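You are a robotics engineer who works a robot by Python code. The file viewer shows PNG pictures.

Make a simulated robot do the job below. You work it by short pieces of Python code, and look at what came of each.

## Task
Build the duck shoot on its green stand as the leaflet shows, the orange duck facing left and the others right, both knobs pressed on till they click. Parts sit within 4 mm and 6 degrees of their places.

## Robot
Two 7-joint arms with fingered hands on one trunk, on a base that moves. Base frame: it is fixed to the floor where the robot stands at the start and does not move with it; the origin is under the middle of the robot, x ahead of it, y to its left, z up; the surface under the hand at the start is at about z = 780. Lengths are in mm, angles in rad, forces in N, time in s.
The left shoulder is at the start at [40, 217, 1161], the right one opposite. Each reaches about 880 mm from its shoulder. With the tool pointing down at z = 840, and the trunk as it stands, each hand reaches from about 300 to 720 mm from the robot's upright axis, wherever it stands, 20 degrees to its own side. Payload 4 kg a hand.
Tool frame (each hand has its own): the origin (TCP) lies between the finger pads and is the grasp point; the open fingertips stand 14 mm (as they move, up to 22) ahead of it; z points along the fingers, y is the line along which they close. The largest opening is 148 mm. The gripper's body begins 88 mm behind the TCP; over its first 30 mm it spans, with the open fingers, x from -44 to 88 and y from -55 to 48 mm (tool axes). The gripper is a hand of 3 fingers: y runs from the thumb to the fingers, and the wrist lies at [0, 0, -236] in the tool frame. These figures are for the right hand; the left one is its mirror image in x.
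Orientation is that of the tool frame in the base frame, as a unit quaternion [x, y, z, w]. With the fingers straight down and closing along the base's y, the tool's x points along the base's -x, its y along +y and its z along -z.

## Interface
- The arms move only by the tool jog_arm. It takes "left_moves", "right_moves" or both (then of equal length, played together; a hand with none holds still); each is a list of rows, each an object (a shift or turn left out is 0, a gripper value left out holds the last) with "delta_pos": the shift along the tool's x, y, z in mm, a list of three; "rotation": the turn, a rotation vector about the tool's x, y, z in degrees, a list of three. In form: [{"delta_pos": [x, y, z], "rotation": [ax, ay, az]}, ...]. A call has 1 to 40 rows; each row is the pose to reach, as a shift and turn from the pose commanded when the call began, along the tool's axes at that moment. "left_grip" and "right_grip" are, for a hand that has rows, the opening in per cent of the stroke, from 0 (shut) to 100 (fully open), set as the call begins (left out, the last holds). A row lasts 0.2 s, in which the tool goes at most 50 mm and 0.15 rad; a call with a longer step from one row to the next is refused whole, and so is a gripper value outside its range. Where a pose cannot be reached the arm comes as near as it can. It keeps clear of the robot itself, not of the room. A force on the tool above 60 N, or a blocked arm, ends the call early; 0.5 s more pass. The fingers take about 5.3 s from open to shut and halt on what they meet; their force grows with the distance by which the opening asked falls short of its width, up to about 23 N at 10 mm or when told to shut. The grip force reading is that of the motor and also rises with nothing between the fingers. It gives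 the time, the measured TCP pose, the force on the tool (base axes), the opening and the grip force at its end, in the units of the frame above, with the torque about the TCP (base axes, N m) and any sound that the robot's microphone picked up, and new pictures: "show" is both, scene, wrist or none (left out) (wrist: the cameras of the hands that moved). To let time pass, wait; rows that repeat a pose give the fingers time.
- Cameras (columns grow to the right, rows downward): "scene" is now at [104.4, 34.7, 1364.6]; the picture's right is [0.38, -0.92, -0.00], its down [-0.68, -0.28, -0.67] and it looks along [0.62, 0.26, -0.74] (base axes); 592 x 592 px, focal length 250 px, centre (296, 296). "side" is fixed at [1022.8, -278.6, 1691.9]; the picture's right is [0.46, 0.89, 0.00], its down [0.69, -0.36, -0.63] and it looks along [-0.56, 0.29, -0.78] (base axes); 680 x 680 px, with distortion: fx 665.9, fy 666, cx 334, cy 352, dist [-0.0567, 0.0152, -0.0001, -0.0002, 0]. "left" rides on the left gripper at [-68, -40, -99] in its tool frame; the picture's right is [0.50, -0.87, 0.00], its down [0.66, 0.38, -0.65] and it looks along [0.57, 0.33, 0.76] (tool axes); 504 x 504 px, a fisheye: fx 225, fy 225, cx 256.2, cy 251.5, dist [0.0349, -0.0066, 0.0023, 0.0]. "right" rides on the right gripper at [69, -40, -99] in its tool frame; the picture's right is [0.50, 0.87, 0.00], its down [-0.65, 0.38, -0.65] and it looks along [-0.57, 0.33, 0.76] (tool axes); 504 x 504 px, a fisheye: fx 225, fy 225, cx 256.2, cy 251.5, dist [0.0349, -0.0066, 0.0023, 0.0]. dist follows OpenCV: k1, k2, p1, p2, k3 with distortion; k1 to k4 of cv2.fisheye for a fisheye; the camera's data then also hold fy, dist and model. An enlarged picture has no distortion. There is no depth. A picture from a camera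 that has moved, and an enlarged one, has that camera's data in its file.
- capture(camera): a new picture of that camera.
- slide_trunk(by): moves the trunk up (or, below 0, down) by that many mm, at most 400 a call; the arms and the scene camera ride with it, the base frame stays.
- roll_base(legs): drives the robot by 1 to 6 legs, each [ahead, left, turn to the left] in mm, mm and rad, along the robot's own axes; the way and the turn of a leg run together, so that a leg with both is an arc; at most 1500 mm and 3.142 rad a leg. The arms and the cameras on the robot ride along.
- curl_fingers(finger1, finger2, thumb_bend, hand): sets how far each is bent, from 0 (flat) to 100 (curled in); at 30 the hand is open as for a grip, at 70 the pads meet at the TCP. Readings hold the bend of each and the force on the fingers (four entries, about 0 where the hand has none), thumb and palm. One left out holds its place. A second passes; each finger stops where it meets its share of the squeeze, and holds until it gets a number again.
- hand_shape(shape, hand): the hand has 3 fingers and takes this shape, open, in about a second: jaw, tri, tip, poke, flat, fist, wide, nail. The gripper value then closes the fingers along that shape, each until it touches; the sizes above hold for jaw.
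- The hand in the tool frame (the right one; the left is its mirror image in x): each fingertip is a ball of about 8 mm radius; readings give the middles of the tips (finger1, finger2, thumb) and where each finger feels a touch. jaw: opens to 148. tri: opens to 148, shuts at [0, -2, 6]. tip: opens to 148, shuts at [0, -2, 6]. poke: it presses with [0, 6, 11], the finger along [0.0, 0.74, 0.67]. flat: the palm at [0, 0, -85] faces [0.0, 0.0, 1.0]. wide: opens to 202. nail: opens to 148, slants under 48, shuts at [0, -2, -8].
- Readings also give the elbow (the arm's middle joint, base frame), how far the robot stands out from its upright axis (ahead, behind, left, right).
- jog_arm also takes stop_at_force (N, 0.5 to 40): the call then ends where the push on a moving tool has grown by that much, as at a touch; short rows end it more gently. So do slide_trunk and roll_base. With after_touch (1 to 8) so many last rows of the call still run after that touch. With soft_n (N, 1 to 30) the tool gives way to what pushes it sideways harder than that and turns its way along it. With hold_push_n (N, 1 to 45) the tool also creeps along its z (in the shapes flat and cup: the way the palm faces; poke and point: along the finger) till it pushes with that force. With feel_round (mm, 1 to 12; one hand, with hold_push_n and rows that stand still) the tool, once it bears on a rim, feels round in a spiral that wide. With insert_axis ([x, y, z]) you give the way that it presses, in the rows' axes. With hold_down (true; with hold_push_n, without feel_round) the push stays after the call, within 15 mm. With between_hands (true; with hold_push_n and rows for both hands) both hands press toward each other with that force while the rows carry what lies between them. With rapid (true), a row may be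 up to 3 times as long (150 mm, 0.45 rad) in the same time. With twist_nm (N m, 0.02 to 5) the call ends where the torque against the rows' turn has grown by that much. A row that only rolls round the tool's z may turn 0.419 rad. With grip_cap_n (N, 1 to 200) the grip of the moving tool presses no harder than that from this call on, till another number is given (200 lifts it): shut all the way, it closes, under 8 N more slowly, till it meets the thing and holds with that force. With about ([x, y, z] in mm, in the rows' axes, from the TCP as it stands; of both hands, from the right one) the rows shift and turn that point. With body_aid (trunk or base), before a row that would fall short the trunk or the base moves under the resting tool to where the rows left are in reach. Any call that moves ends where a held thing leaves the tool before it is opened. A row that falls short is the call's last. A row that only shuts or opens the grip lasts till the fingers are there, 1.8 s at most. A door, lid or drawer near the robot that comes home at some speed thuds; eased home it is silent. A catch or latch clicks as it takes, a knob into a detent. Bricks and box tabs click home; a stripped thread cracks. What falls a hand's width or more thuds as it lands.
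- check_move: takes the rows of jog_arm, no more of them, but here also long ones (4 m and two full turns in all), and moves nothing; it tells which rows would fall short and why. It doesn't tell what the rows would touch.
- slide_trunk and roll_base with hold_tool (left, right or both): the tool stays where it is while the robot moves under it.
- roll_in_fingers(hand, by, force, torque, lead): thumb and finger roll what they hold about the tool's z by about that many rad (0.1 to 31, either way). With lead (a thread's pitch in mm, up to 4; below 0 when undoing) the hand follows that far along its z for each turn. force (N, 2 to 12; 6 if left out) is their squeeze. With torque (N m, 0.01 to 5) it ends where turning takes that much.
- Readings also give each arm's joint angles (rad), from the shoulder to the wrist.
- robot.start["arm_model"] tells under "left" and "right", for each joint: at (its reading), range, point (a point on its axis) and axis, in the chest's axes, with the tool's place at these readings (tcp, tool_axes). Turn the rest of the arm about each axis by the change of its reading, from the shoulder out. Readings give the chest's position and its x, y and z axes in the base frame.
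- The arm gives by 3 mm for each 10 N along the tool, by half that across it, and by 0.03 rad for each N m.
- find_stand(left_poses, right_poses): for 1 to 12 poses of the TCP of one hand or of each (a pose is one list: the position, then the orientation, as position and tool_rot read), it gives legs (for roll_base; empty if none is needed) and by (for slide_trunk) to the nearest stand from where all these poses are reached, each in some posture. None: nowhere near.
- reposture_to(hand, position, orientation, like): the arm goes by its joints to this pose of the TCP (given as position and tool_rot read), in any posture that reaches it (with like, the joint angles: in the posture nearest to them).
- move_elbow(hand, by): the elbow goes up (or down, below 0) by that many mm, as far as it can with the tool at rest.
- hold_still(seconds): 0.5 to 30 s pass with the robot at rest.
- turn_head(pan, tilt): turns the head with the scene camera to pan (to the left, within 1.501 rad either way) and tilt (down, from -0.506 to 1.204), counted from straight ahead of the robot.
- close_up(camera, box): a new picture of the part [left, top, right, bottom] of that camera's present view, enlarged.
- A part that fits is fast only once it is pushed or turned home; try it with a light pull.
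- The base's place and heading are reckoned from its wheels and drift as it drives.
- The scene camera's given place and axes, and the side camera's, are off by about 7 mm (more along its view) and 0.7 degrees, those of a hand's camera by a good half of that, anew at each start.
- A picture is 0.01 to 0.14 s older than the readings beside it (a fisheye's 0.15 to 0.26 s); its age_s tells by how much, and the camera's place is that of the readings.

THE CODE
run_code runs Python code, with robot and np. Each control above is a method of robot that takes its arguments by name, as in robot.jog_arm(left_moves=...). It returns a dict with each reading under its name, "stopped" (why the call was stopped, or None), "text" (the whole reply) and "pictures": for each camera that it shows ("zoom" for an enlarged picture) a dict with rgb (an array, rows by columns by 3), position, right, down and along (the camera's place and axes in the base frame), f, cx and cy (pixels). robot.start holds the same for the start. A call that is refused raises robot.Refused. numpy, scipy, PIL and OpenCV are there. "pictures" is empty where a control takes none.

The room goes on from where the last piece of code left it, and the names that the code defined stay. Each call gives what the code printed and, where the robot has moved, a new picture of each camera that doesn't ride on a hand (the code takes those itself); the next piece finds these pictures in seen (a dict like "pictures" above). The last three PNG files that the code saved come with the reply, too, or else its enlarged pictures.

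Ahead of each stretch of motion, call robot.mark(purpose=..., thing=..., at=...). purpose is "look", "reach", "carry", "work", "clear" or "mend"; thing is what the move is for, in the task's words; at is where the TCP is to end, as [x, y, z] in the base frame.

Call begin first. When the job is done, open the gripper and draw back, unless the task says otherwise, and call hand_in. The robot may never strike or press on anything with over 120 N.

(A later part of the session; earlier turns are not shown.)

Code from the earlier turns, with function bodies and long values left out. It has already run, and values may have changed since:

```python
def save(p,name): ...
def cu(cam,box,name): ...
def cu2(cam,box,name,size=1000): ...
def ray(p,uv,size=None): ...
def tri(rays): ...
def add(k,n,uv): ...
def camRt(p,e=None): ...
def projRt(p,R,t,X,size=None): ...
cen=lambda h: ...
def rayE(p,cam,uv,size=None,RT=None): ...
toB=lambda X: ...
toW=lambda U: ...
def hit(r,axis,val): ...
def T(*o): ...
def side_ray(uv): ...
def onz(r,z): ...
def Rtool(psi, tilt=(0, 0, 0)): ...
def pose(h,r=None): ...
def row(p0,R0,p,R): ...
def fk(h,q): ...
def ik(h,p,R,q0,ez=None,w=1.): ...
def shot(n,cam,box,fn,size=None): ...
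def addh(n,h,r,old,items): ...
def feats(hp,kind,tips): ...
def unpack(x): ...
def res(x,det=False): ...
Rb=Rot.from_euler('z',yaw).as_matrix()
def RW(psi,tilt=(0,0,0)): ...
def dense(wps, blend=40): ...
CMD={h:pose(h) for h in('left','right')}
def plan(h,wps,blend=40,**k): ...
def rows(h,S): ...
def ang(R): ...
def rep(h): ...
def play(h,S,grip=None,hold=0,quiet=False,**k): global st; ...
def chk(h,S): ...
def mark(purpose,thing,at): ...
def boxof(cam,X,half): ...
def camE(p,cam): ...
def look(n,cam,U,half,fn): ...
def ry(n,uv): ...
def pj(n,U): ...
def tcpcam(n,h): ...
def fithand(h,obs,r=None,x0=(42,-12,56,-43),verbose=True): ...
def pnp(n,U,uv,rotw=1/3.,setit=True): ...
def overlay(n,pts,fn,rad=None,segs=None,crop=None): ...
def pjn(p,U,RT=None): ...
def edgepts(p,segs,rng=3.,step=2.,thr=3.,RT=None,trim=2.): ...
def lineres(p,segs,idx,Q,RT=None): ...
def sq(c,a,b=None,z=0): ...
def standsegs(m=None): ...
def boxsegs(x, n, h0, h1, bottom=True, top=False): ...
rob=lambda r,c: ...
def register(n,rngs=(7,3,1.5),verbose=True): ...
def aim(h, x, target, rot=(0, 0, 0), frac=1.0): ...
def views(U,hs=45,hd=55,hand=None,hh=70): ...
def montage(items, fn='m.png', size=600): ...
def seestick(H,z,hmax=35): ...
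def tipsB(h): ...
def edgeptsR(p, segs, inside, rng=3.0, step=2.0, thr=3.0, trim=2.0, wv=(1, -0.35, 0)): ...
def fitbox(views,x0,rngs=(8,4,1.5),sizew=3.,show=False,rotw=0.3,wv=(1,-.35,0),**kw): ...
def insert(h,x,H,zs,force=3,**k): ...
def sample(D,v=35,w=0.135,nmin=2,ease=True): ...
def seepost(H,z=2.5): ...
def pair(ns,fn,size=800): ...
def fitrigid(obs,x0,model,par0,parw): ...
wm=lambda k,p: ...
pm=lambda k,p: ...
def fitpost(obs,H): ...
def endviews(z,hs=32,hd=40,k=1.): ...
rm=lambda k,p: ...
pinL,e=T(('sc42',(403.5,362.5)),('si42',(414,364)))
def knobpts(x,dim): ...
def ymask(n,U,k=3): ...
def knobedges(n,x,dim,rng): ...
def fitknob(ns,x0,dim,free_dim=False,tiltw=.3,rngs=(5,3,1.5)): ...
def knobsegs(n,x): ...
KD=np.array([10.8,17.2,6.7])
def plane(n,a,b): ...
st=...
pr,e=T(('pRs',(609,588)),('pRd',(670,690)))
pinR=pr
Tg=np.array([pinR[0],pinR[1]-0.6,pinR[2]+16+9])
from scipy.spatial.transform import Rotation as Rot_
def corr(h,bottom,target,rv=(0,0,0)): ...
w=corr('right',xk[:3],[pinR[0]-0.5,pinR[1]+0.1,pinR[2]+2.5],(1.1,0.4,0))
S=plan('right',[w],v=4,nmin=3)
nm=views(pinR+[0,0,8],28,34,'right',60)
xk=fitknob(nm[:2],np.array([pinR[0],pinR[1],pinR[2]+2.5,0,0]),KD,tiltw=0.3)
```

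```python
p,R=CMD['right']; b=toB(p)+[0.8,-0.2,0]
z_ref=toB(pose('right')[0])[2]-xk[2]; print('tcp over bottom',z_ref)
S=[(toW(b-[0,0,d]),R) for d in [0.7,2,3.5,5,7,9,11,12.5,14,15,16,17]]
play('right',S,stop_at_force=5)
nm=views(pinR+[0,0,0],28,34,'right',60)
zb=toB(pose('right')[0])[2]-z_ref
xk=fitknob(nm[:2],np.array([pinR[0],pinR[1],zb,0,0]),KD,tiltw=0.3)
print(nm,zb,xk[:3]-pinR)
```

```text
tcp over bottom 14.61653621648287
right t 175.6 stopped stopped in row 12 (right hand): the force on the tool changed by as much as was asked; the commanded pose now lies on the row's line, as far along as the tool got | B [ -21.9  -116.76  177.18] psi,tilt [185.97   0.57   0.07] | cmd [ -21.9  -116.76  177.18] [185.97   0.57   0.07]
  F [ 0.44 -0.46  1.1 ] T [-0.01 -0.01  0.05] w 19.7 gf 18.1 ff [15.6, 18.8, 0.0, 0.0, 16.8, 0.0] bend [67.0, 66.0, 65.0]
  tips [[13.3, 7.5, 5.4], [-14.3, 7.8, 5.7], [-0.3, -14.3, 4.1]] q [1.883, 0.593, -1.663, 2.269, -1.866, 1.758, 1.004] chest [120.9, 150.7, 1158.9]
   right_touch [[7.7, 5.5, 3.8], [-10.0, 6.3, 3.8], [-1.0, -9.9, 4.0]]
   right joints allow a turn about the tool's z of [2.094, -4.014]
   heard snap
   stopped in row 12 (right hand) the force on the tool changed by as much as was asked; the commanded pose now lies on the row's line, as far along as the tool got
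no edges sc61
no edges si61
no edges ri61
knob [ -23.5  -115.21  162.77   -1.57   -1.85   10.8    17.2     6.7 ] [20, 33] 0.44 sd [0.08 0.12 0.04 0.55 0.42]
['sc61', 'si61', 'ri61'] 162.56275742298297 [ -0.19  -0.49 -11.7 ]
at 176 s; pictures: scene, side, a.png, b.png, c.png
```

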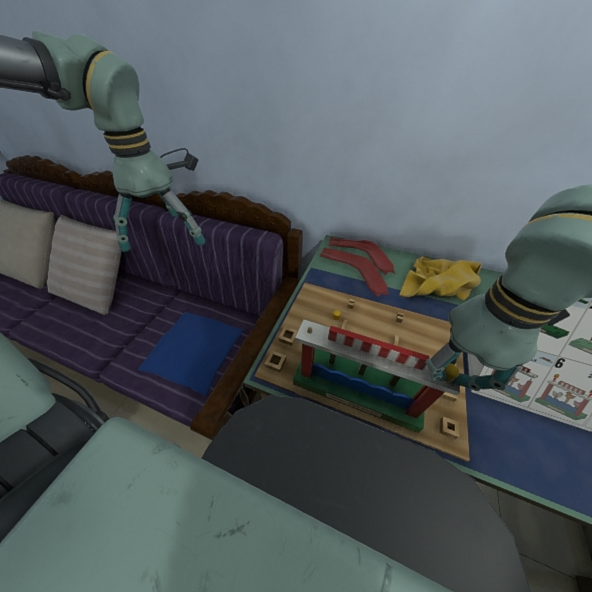

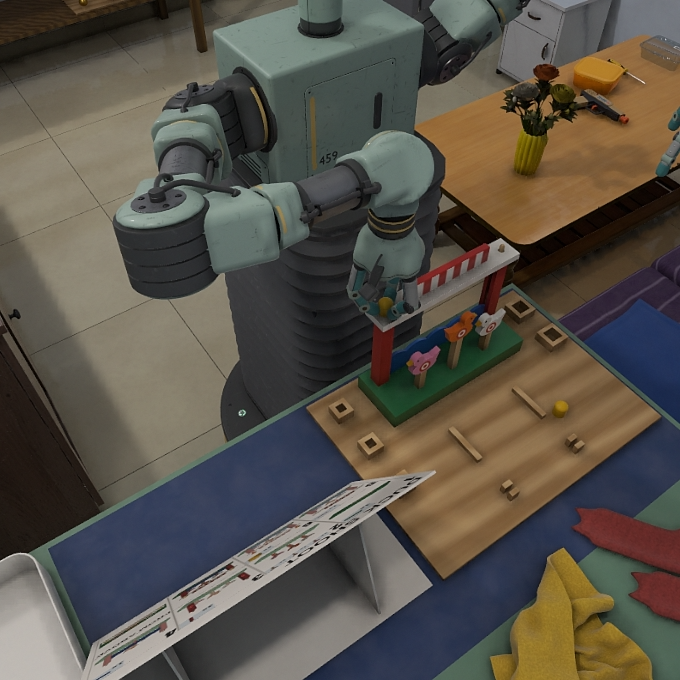

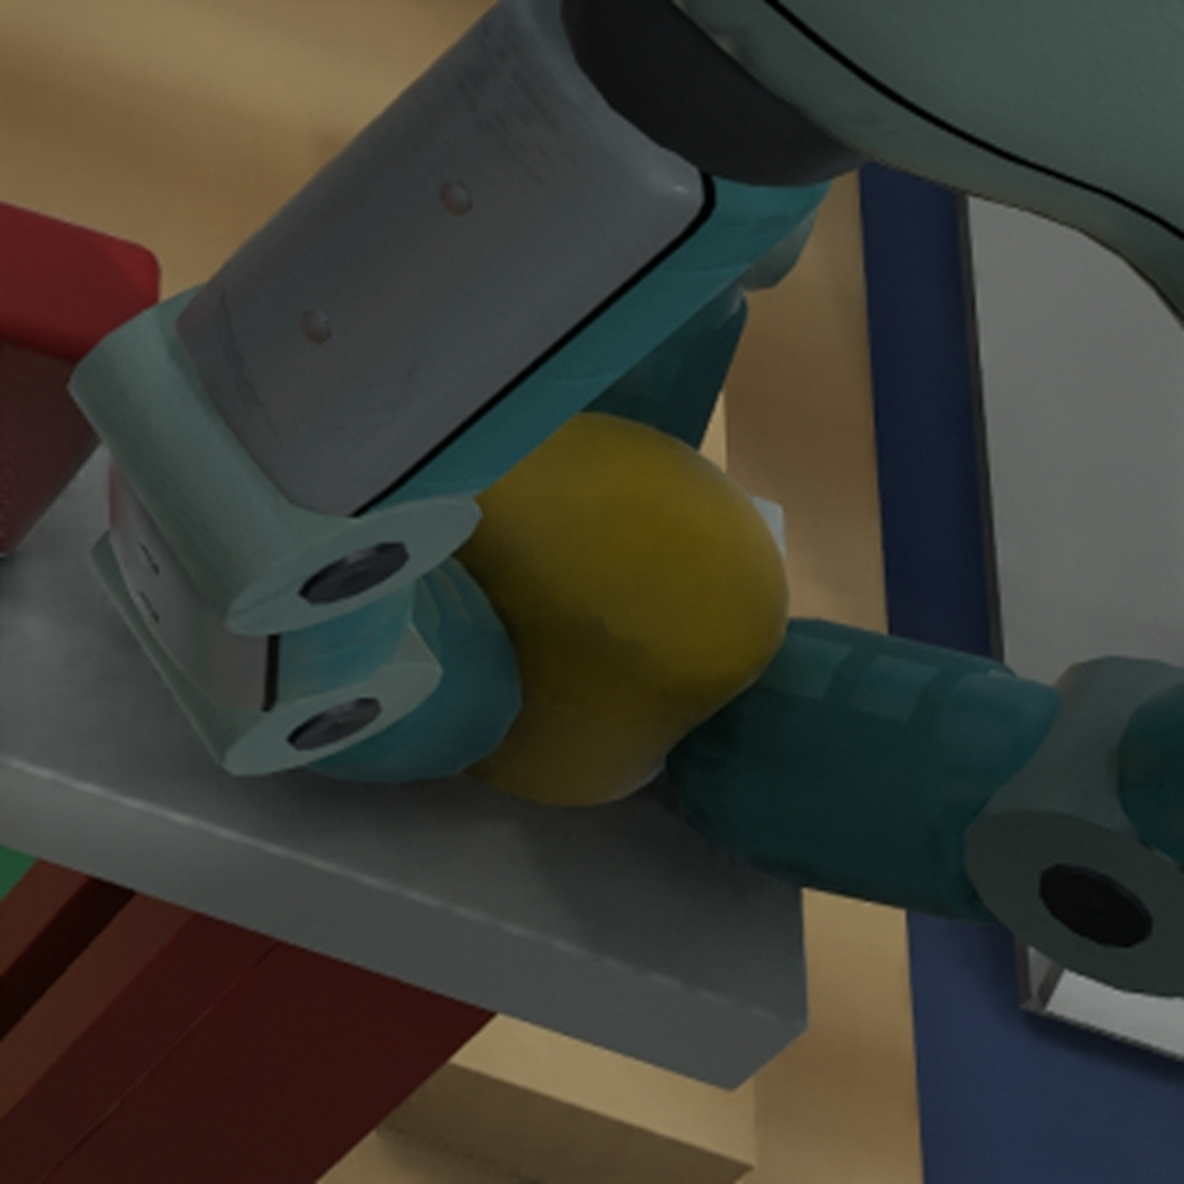

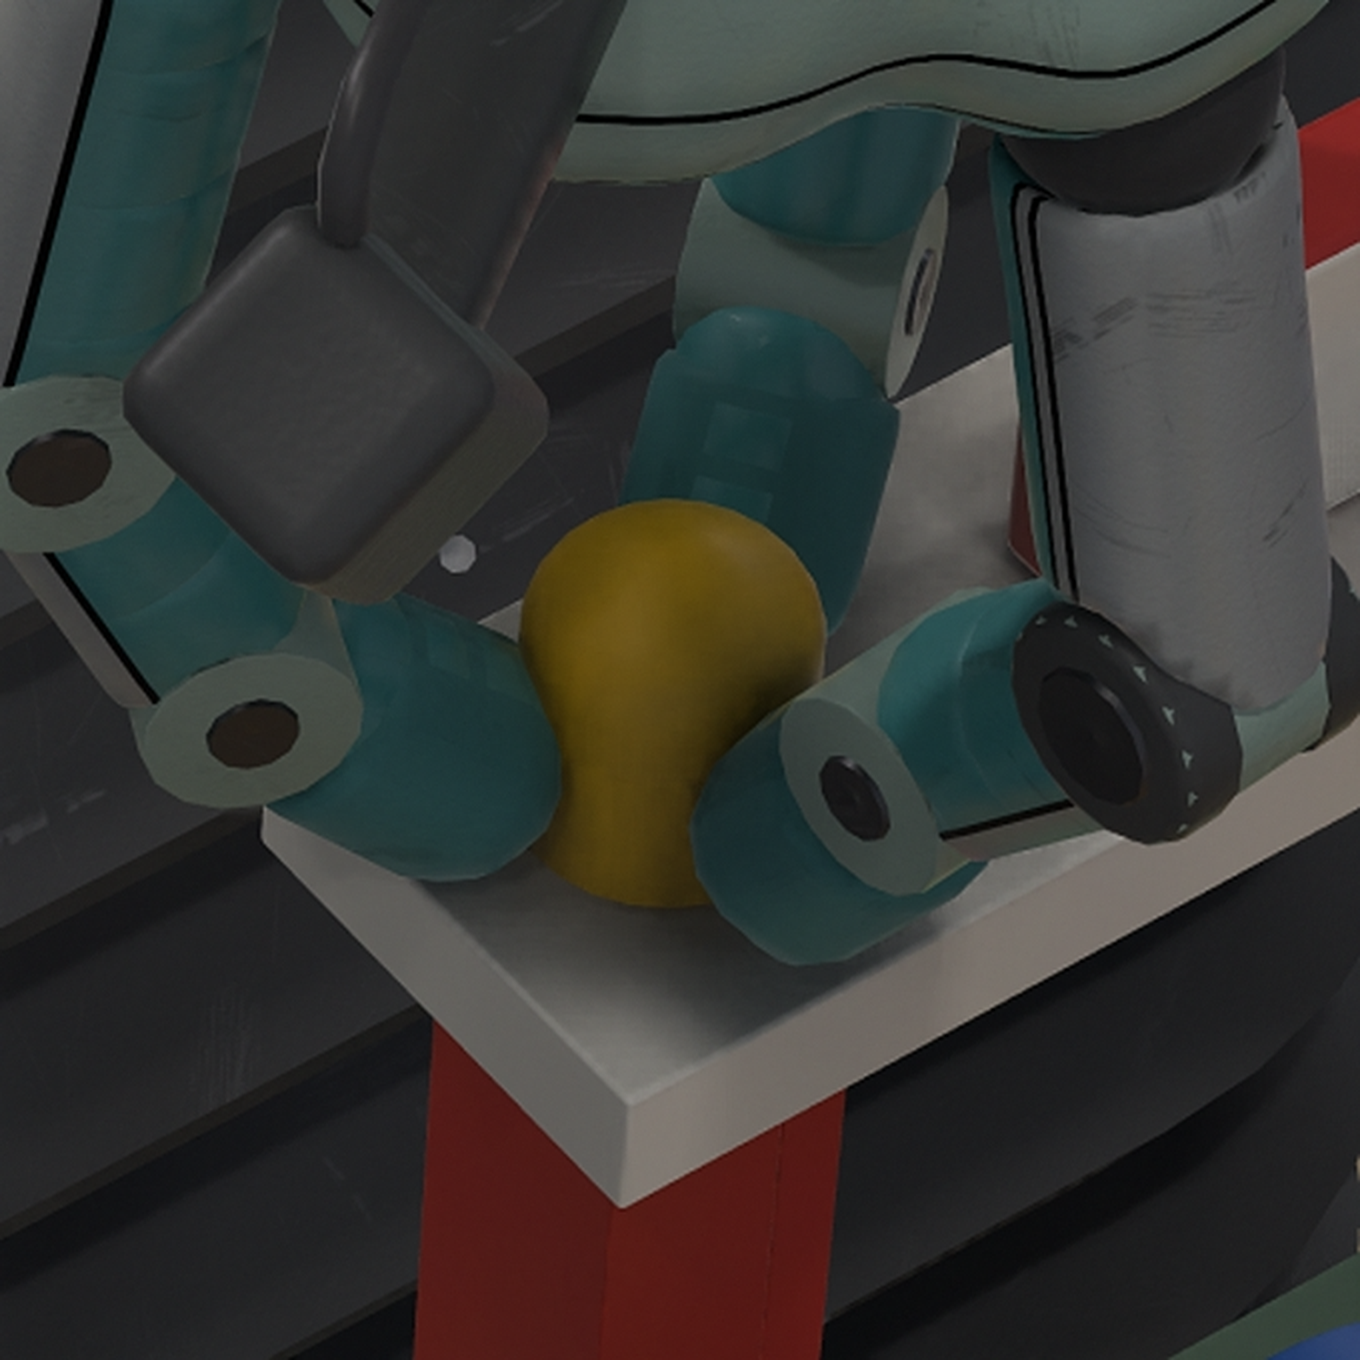

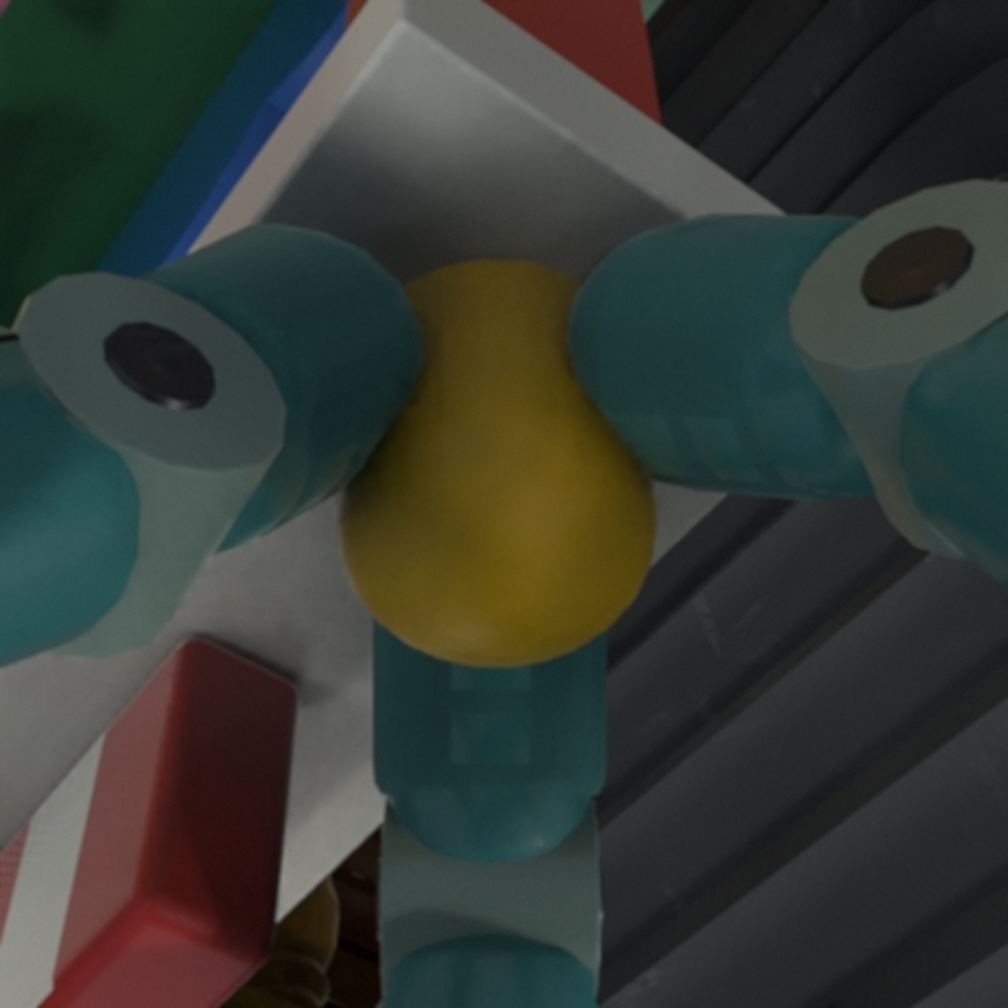

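```python
mark('work','yellow knob (right)',CMD['right'][0])
R=w[1]; b=np.array([-21.3,-116.2,178.6])
S=[(toW(b-[0,0,d]),R) for d in [1,2,3,4,5]]
play('right',S,stop_at_force=12)
look('pa','side',pinR+[0,0,-10],34,'a.png')
z0=toB(pose('right')[0])[2]
S=[(toW([b[0],b[1],z]),R) for z in [178.5,179.5,180.5]]
play('right',S,stop_at_force=None) if False else play('right',S)
look('pb','side',pinR+[0,0,-10],34,'b.png')
print(z0,toB(pose('right')[0])[2])
```

```text
right t 176.7 stopped None | B [ -22.05 -115.53  177.08] psi,tilt [185.91   1.3    0.31] | cmd [ -21.3 -116.2  173.6] [186.    1.1   0.4]
  F [ 0.69 -0.9   5.8 ] T [-0.05 -0.03  0.03] w 19.3 gf 18.5 ff [15.1, 19.0, 0.1, 0.1, 15.9, 0.0] bend [67.0, 66.0, 65.0]
  tips [[13.3, 7.5, 5.4], [-14.3, 7.8, 5.7], [0.5, -15.2, 5.2]] q [1.874, 0.602, -1.656, 2.264, -1.862, 1.749, 0.995] chest [120.5, 152.5, 1160.6]
   right_touch [[8.6, 6.0, 4.1], [-10.0, 6.8, 3.7], [-0.8, -9.3, 3.7]]
   right joints allow a turn about the tool's z of [2.094, -4.014]
right t 177.8 stopped None | B [ -21.75 -115.57  178.88] psi,tilt [185.91   1.3    0.47] | cmd [ -21.3 -116.2  180.5] [186.    1.1   0.4]
  F [-0.31 -0.06 -0.9 ] T [-0.05 -0.05  0.02] w 19.2 gf 17.9 ff [14.3, 18.6, 0.0, 0.0, 15.3, 0.0] bend [67.0, 66.0, 65.0]
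  tips [[13.3, 7.5, 5.4], [-14.3, 7.8, 5.7], [0.5, -15.2, 5.2]] q [1.88, 0.6, -1.653, 2.264, -1.855, 1.754, 0.995] chest [121.0, 152.4, 1160.5]
   right_touch [[7.5, 6.4, 4.6], [-9.4, 6.5, 3.3], [-1.0, -10.0, 4.1]]
   right joints allow a turn about the tool's z of [2.094, -4.014]
177.07929363946593 178.87929363946589
at 178 s; pictures: scene, side, a.png, b.png
```

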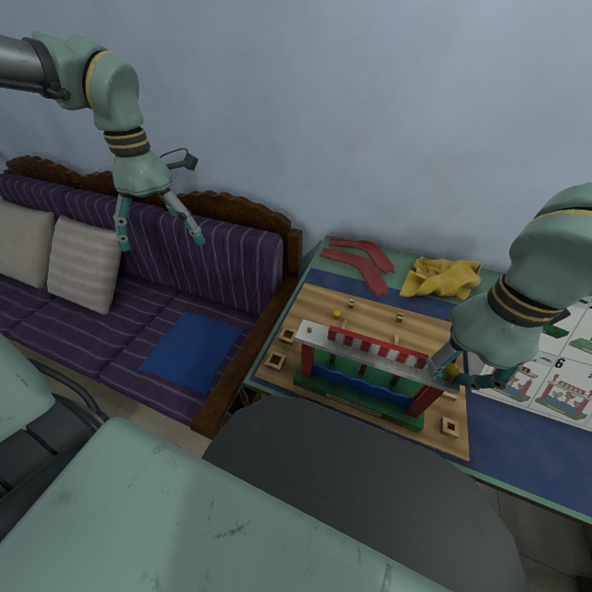

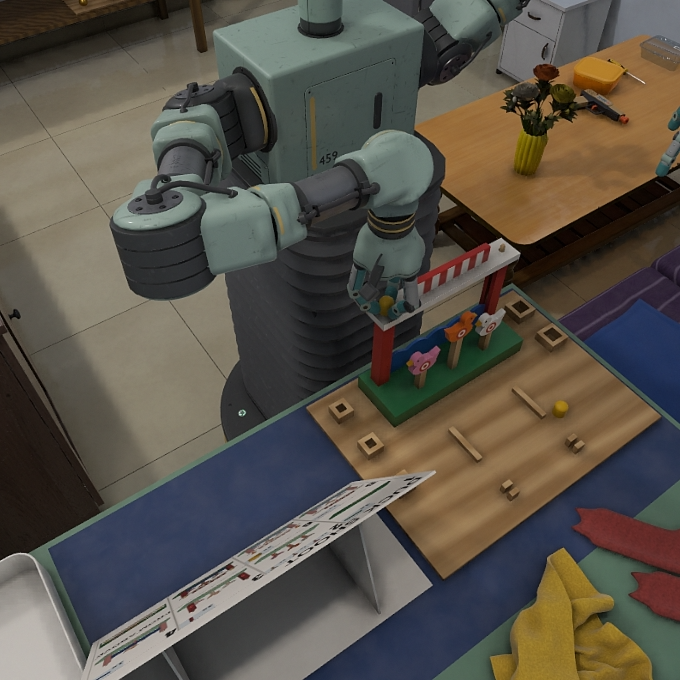

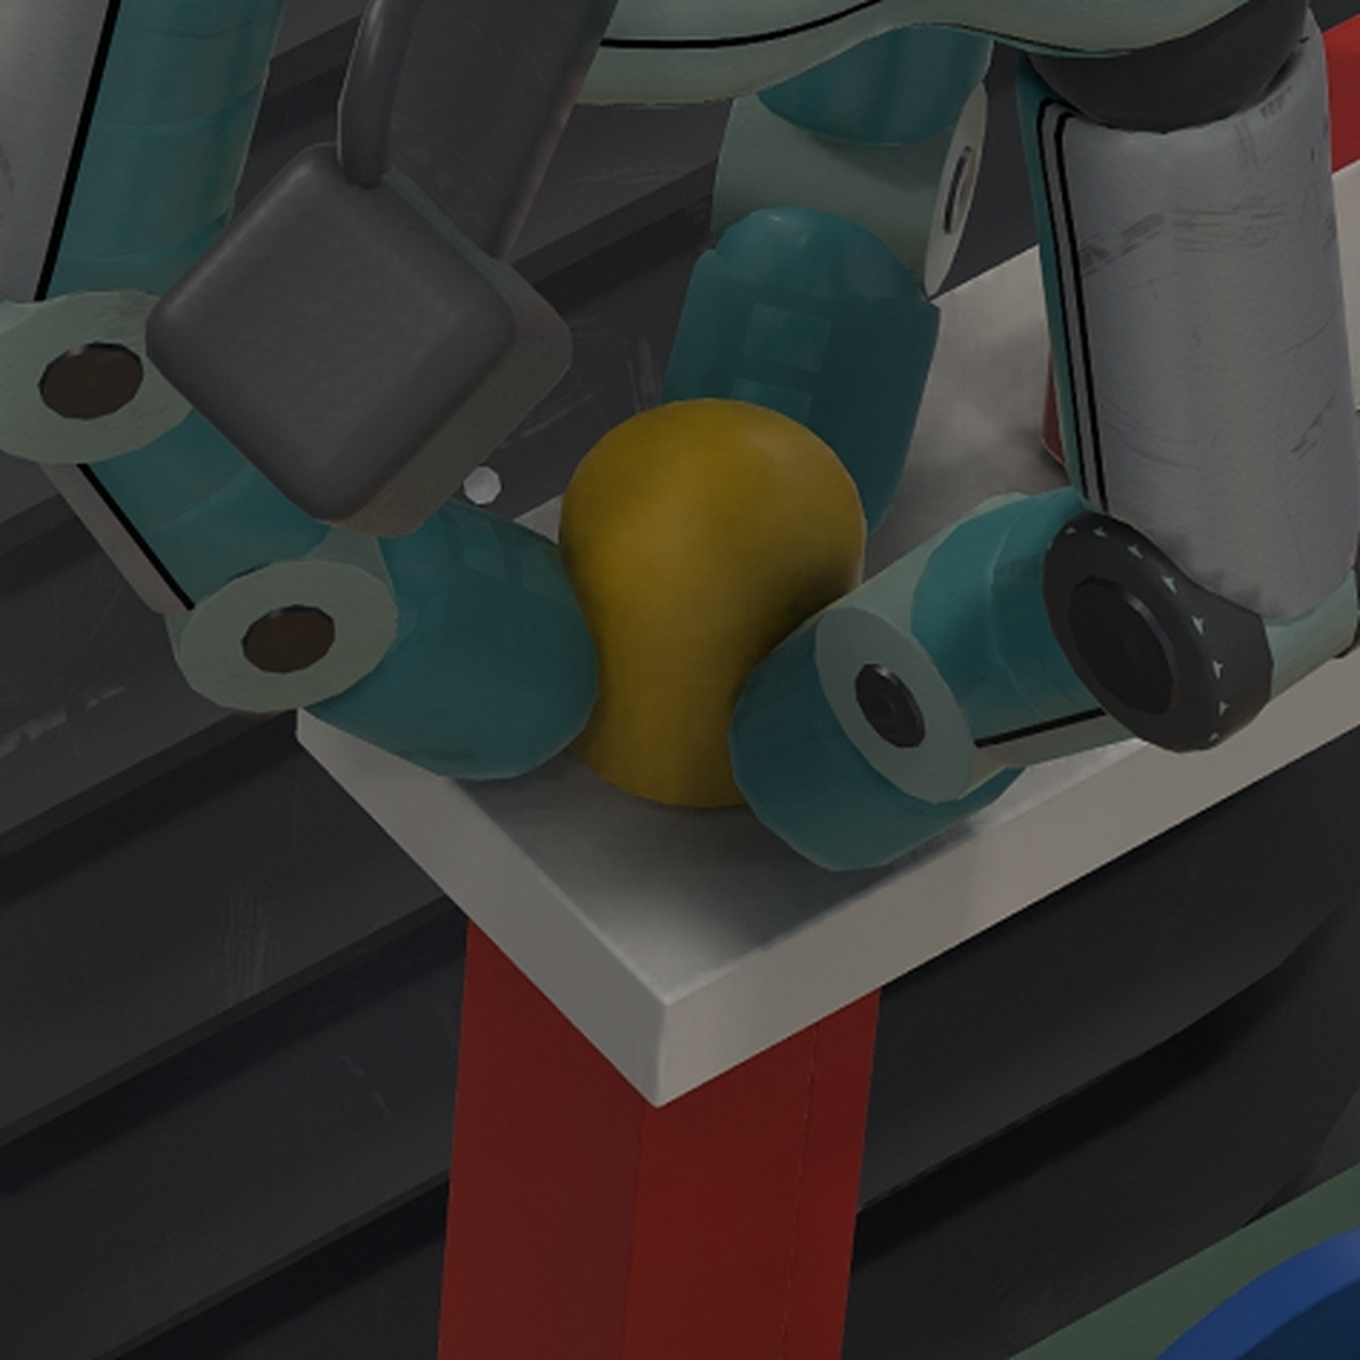

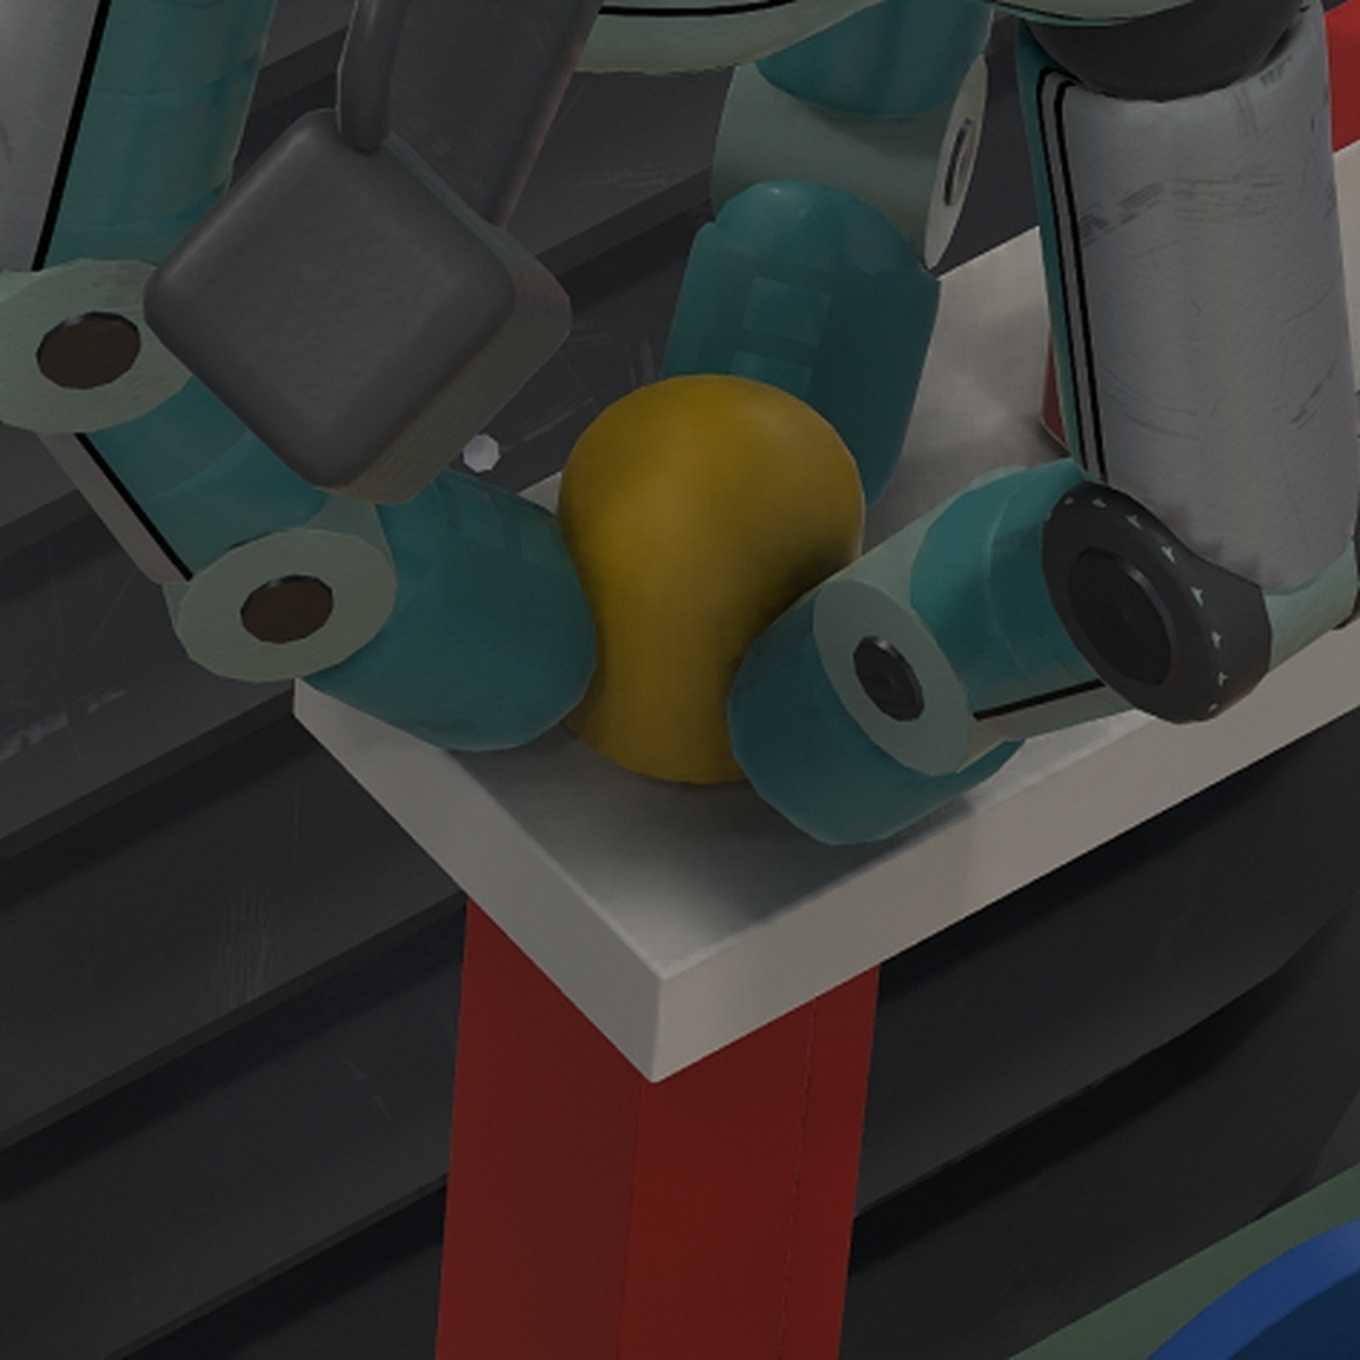

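```python
S=[(toW([b[0]-0.3,b[1]-0.3,z]),R) for z in [179,177.5,176.2]]
play('right',S)
mark('clear','yellow knob (right)',toW([b[0],b[1],215]))
play('right',[(toW([b[0]-0.3,b[1]-0.3,178]),R)]*4,grip=24)
look('kLs','scene',np.array([180.3,98.9,-18]),20,'a.png'); look('kLd','side',np.array([180.3,98.9,-18]),26,'b.png')
kl=fitknob(['kLs','kLd'],np.array([180.3,98.9,-29.7,0,0]),KD,tiltw=30)
look('pLs','scene',pinL,20,'a.png'); look('pLd','side',pinL,24,'b.png')
pair(['kLs','kLd'],'c.png')
pair(['pLs','pLd'],'d.png')
look('wv','scene',np.array([-23,-40,60.]),75,'e.png')
```

```text
right t 178.6 stopped None | B [ -23.31 -115.97  177.08] psi,tilt [185.91   1.3    0.47] | cmd [ -21.6 -116.5  176.2] [186.    1.1   0.4]
  F [-0.19 -0.68  1.9 ] T [-0.06 -0.05 -0.02] w 19.6 gf 17.6 ff [14.3, 18.7, 0.0, 0.0, 15.6, 0.0] bend [67.0, 66.0, 65.0]
  tips [[13.3, 7.5, 5.4], [-14.3, 7.8, 5.7], [0.2, -15.5, 3.7]] q [1.874, 0.602, -1.655, 2.267, -1.861, 1.751, 0.998] chest [120.9, 152.4, 1160.6]
   right_touch [[7.9, 6.6, 3.9], [-10.3, 5.6, 4.2], [-0.9, -9.6, 4.3]]
   right joints allow a turn about the tool's z of [2.094, -4.014]
right t 179.6 stopped None | B [ -22.92 -116.02  176.88] psi,tilt [185.98   1.46   0.47] | cmd [ -21.6 -116.5  178. ] [186.    1.1   0.4]
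  F [0.21 0.07 0.2 ] T [-0.03 -0.02 -0.01] w 34.6 gf 0.0 ff [0.7, 0.0, 0.0, 0.0, 0.0, 0.0] bend [62.0, 61.0, 60.0]
  tips [[21.2, 11.9, 4.4], [-21.2, 12.4, 6.0], [0.7, -24.7, 6.3]] q [1.874, 0.604, -1.656, 2.265, -1.859, 1.751, 0.995] chest [121.0, 152.5, 1160.6]
   left_mean force [-0.09, -0.09, -0.1]
   right_mean force [0.16, -0.19, 0.83]
   right_touch [[18.0, 14.8, 14.8], None, None]
   right joints allow a turn about the tool's z of [2.094, -4.014]
knob [180.32  98.96 -29.55   0.    -0.01  10.8   17.2    6.7 ] [90, 90] 0.62 sd [0.01 0.02 0.03 0.02 0.02]
at 180 s; pictures: scene, side, d.png, e.png
```

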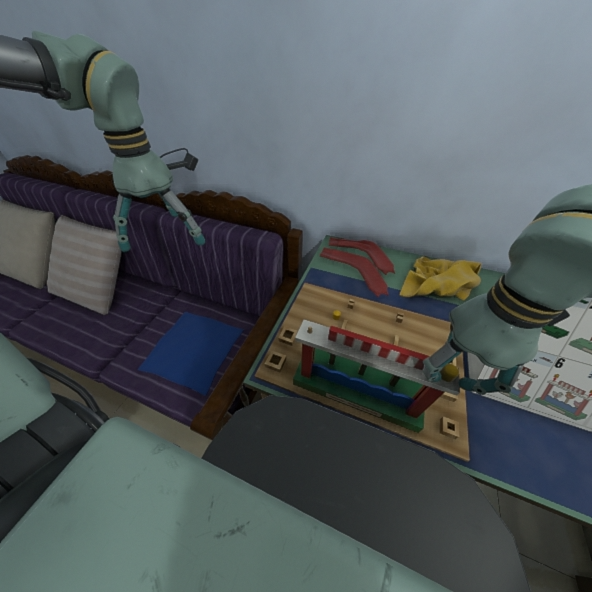

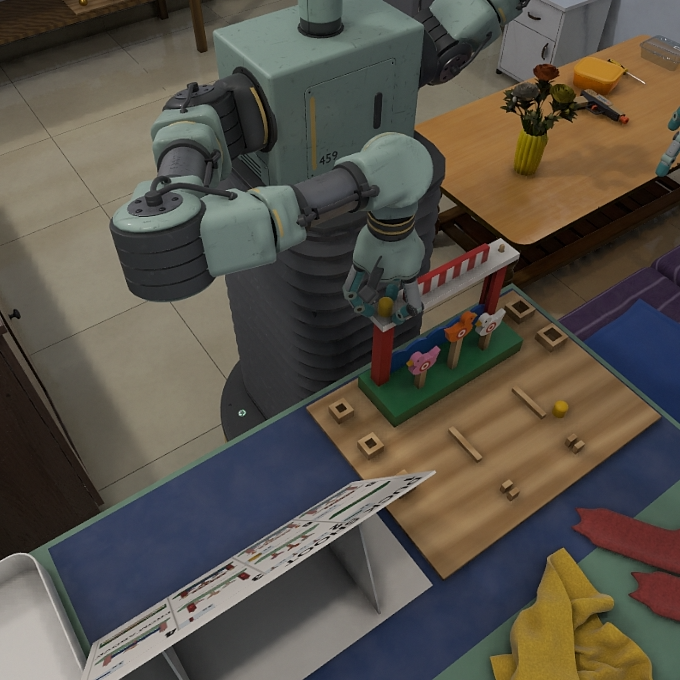

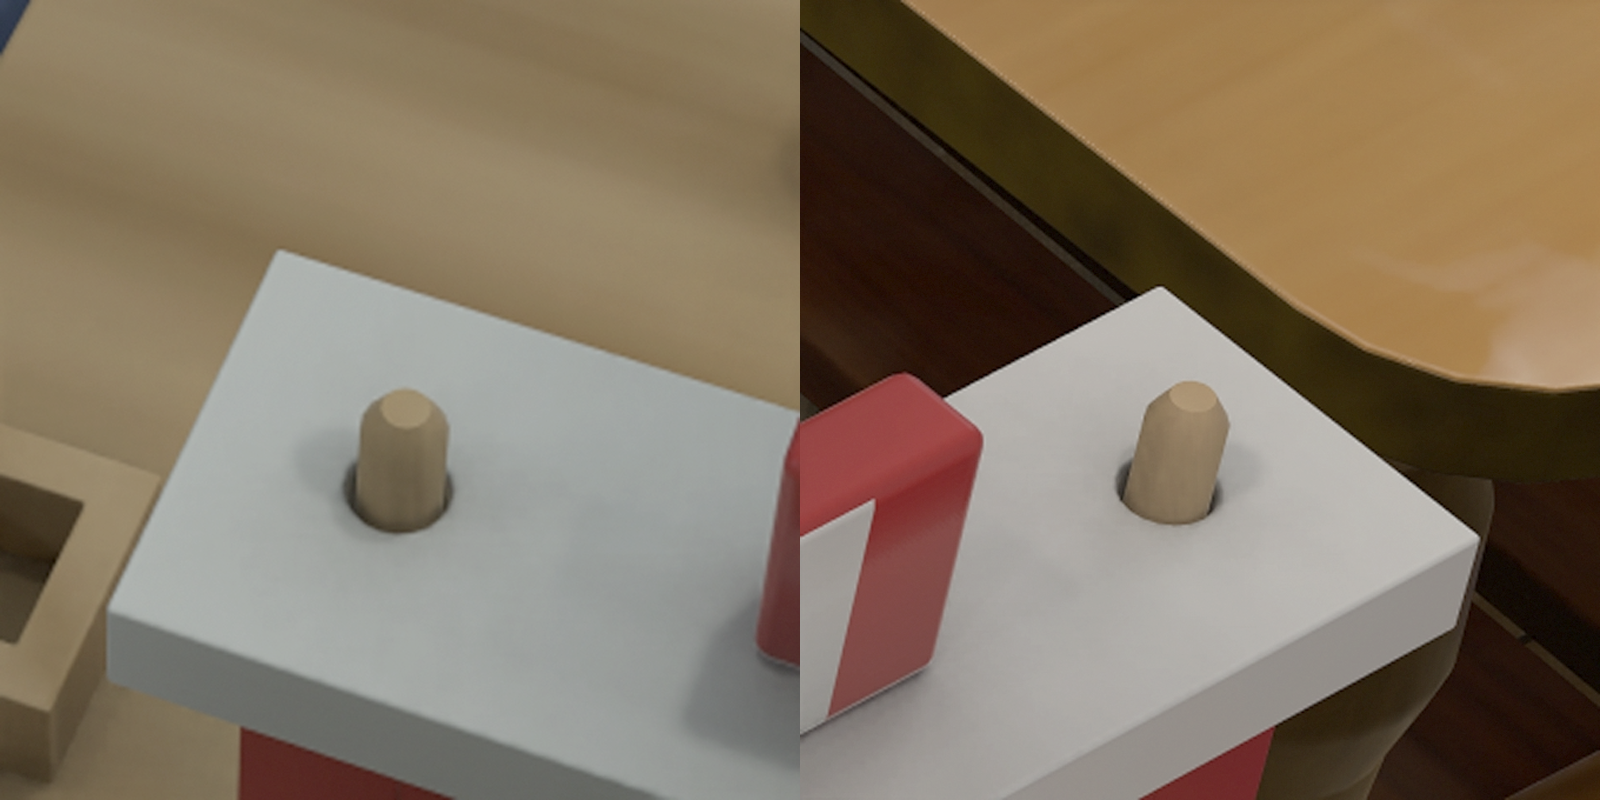

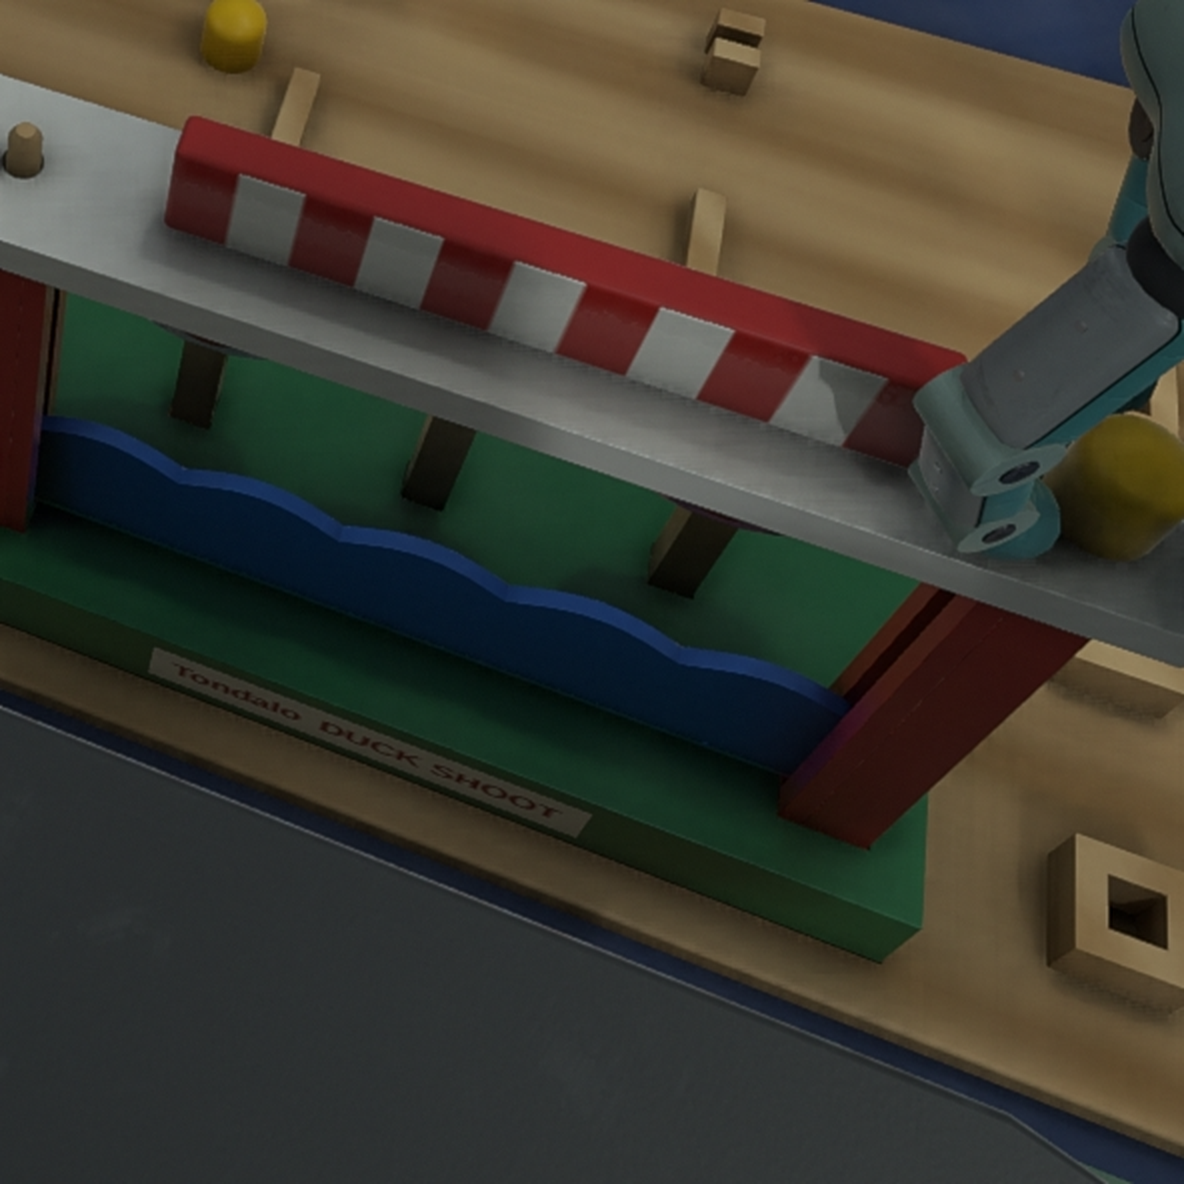

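```python
pl,e=T(('pLs',np.array((406,409))*1184/800),('pLd',np.array((392,397))*1360/800)); print(pl,e,pinL)
pinL=pl
p0=toB(CMD['right'][0])
Gk=np.array([180.3,99.0-0.8,-12.0])
S=plan('right',[(toW([p0[0],p0[1],228]),RW(186)),(toW([60,-50,228]),RW(176)),(toW([Gk[0]-8,Gk[1]-8,95]),RW(152)),(toW([Gk[0],Gk[1],45]),RW(150)),(toW([Gk[0],Gk[1],14]),RW(150))],blend=22,v=34)
print(len(S),chk('right',S)[:200]); print(np.round([toB(s[0]) for s in S]))
```

```text
[ -3.48 112.25 146.05] [19.36 19.36] [-23.16 114.73 174.7 ]
16 every row is in reach
right fingertips at the last pose, as now bent (base frame): [[640.0, 308.0, 831.0], [656.0, 347.0, 830.0], [682.0, 313.0, 830.0]]
[[ -22. -116.  191.]
 [ -20. -116.  216.]
 [   0.  -99.  228.]
 [  25.  -79.  228.]
 [  49.  -59.  228.]
 [  70.  -38.  217.]
 [  85.  -18.  198.]
 [ 101.    2.  179.]
 [ 117.   22.  160.]
 [ 133.   41.  141.]
 [ 149.   61.  123.]
 [ 165.   81.  103.]
 [ 175.   93.   77.]
 [ 179.   97.   46.]
 [ 180.   98.   25.]
 [ 180.   98.   14.]]
at 180 s; pictures: scene, side
```

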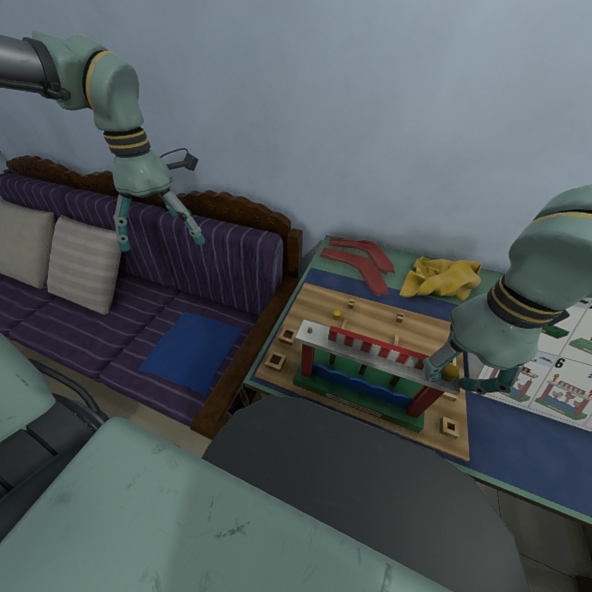

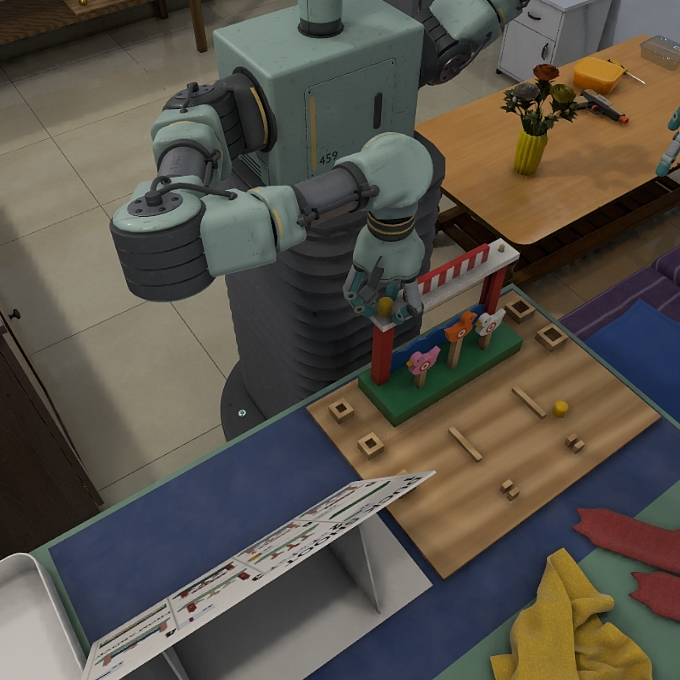

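```python
pl,e=T(('pLs',(406,409)),('pLd',(392,397))); print(pl,e)
pinL=pl if max(e)<1 else np.array([-23.16,114.73,174.7])
S=plan('right',[(toW([p0[0],p0[1],228]),RW(186)),(toW([60,-50,228]),RW(176)),(toW([Gk[0]-8,Gk[1]-8,100]),RW(152)),(toW([Gk[0],Gk[1],55]),RW(150)),(toW([Gk[0],Gk[1],25]),RW(150))],blend=22,v=32)
mark('reach','yellow knob (left)',toW(Gk))
play('right',S,grip=26)
print('elbow',toB(st['right_elbow']))
nm=views(np.array([180.3,99,15.]),40,55,'right',80)
print(nm)
```

```text
[-23.51 114.36 174.55] [0.17 0.17]
right t 183.4 stopped None | B [181.02  99.44  25.38] psi,tilt [149.9   -0.    -0.26] | cmd [180.3  98.2  25. ] [150.   0.   0.]
  F [0.04 0.3  0.3 ] T [-0.   -0.03  0.01] w 39.5 gf 0.1 ff [0.0, 0.1, 0.0, 0.0, 0.1, 0.0] bend [60.0, 60.0, 59.0]
  tips [[23.6, 12.7, 6.1], [-22.8, 13.2, 6.1], [0.3, -27.1, 6.3]] q [1.529, -0.178, -1.806, 0.887, -1.951, 1.627, 1.1] chest [121.5, 152.7, 1159.7]
   right joints allow a turn about the tool's z of [2.094, -4.014]
elbow [  15.9  -124.61  318.98]
no edges sc62
no edges si62
no edges ri62
['sc62', 'si62', 'ri62']
at 183 s; pictures: scene, side, a.png, b.png, c.png
```

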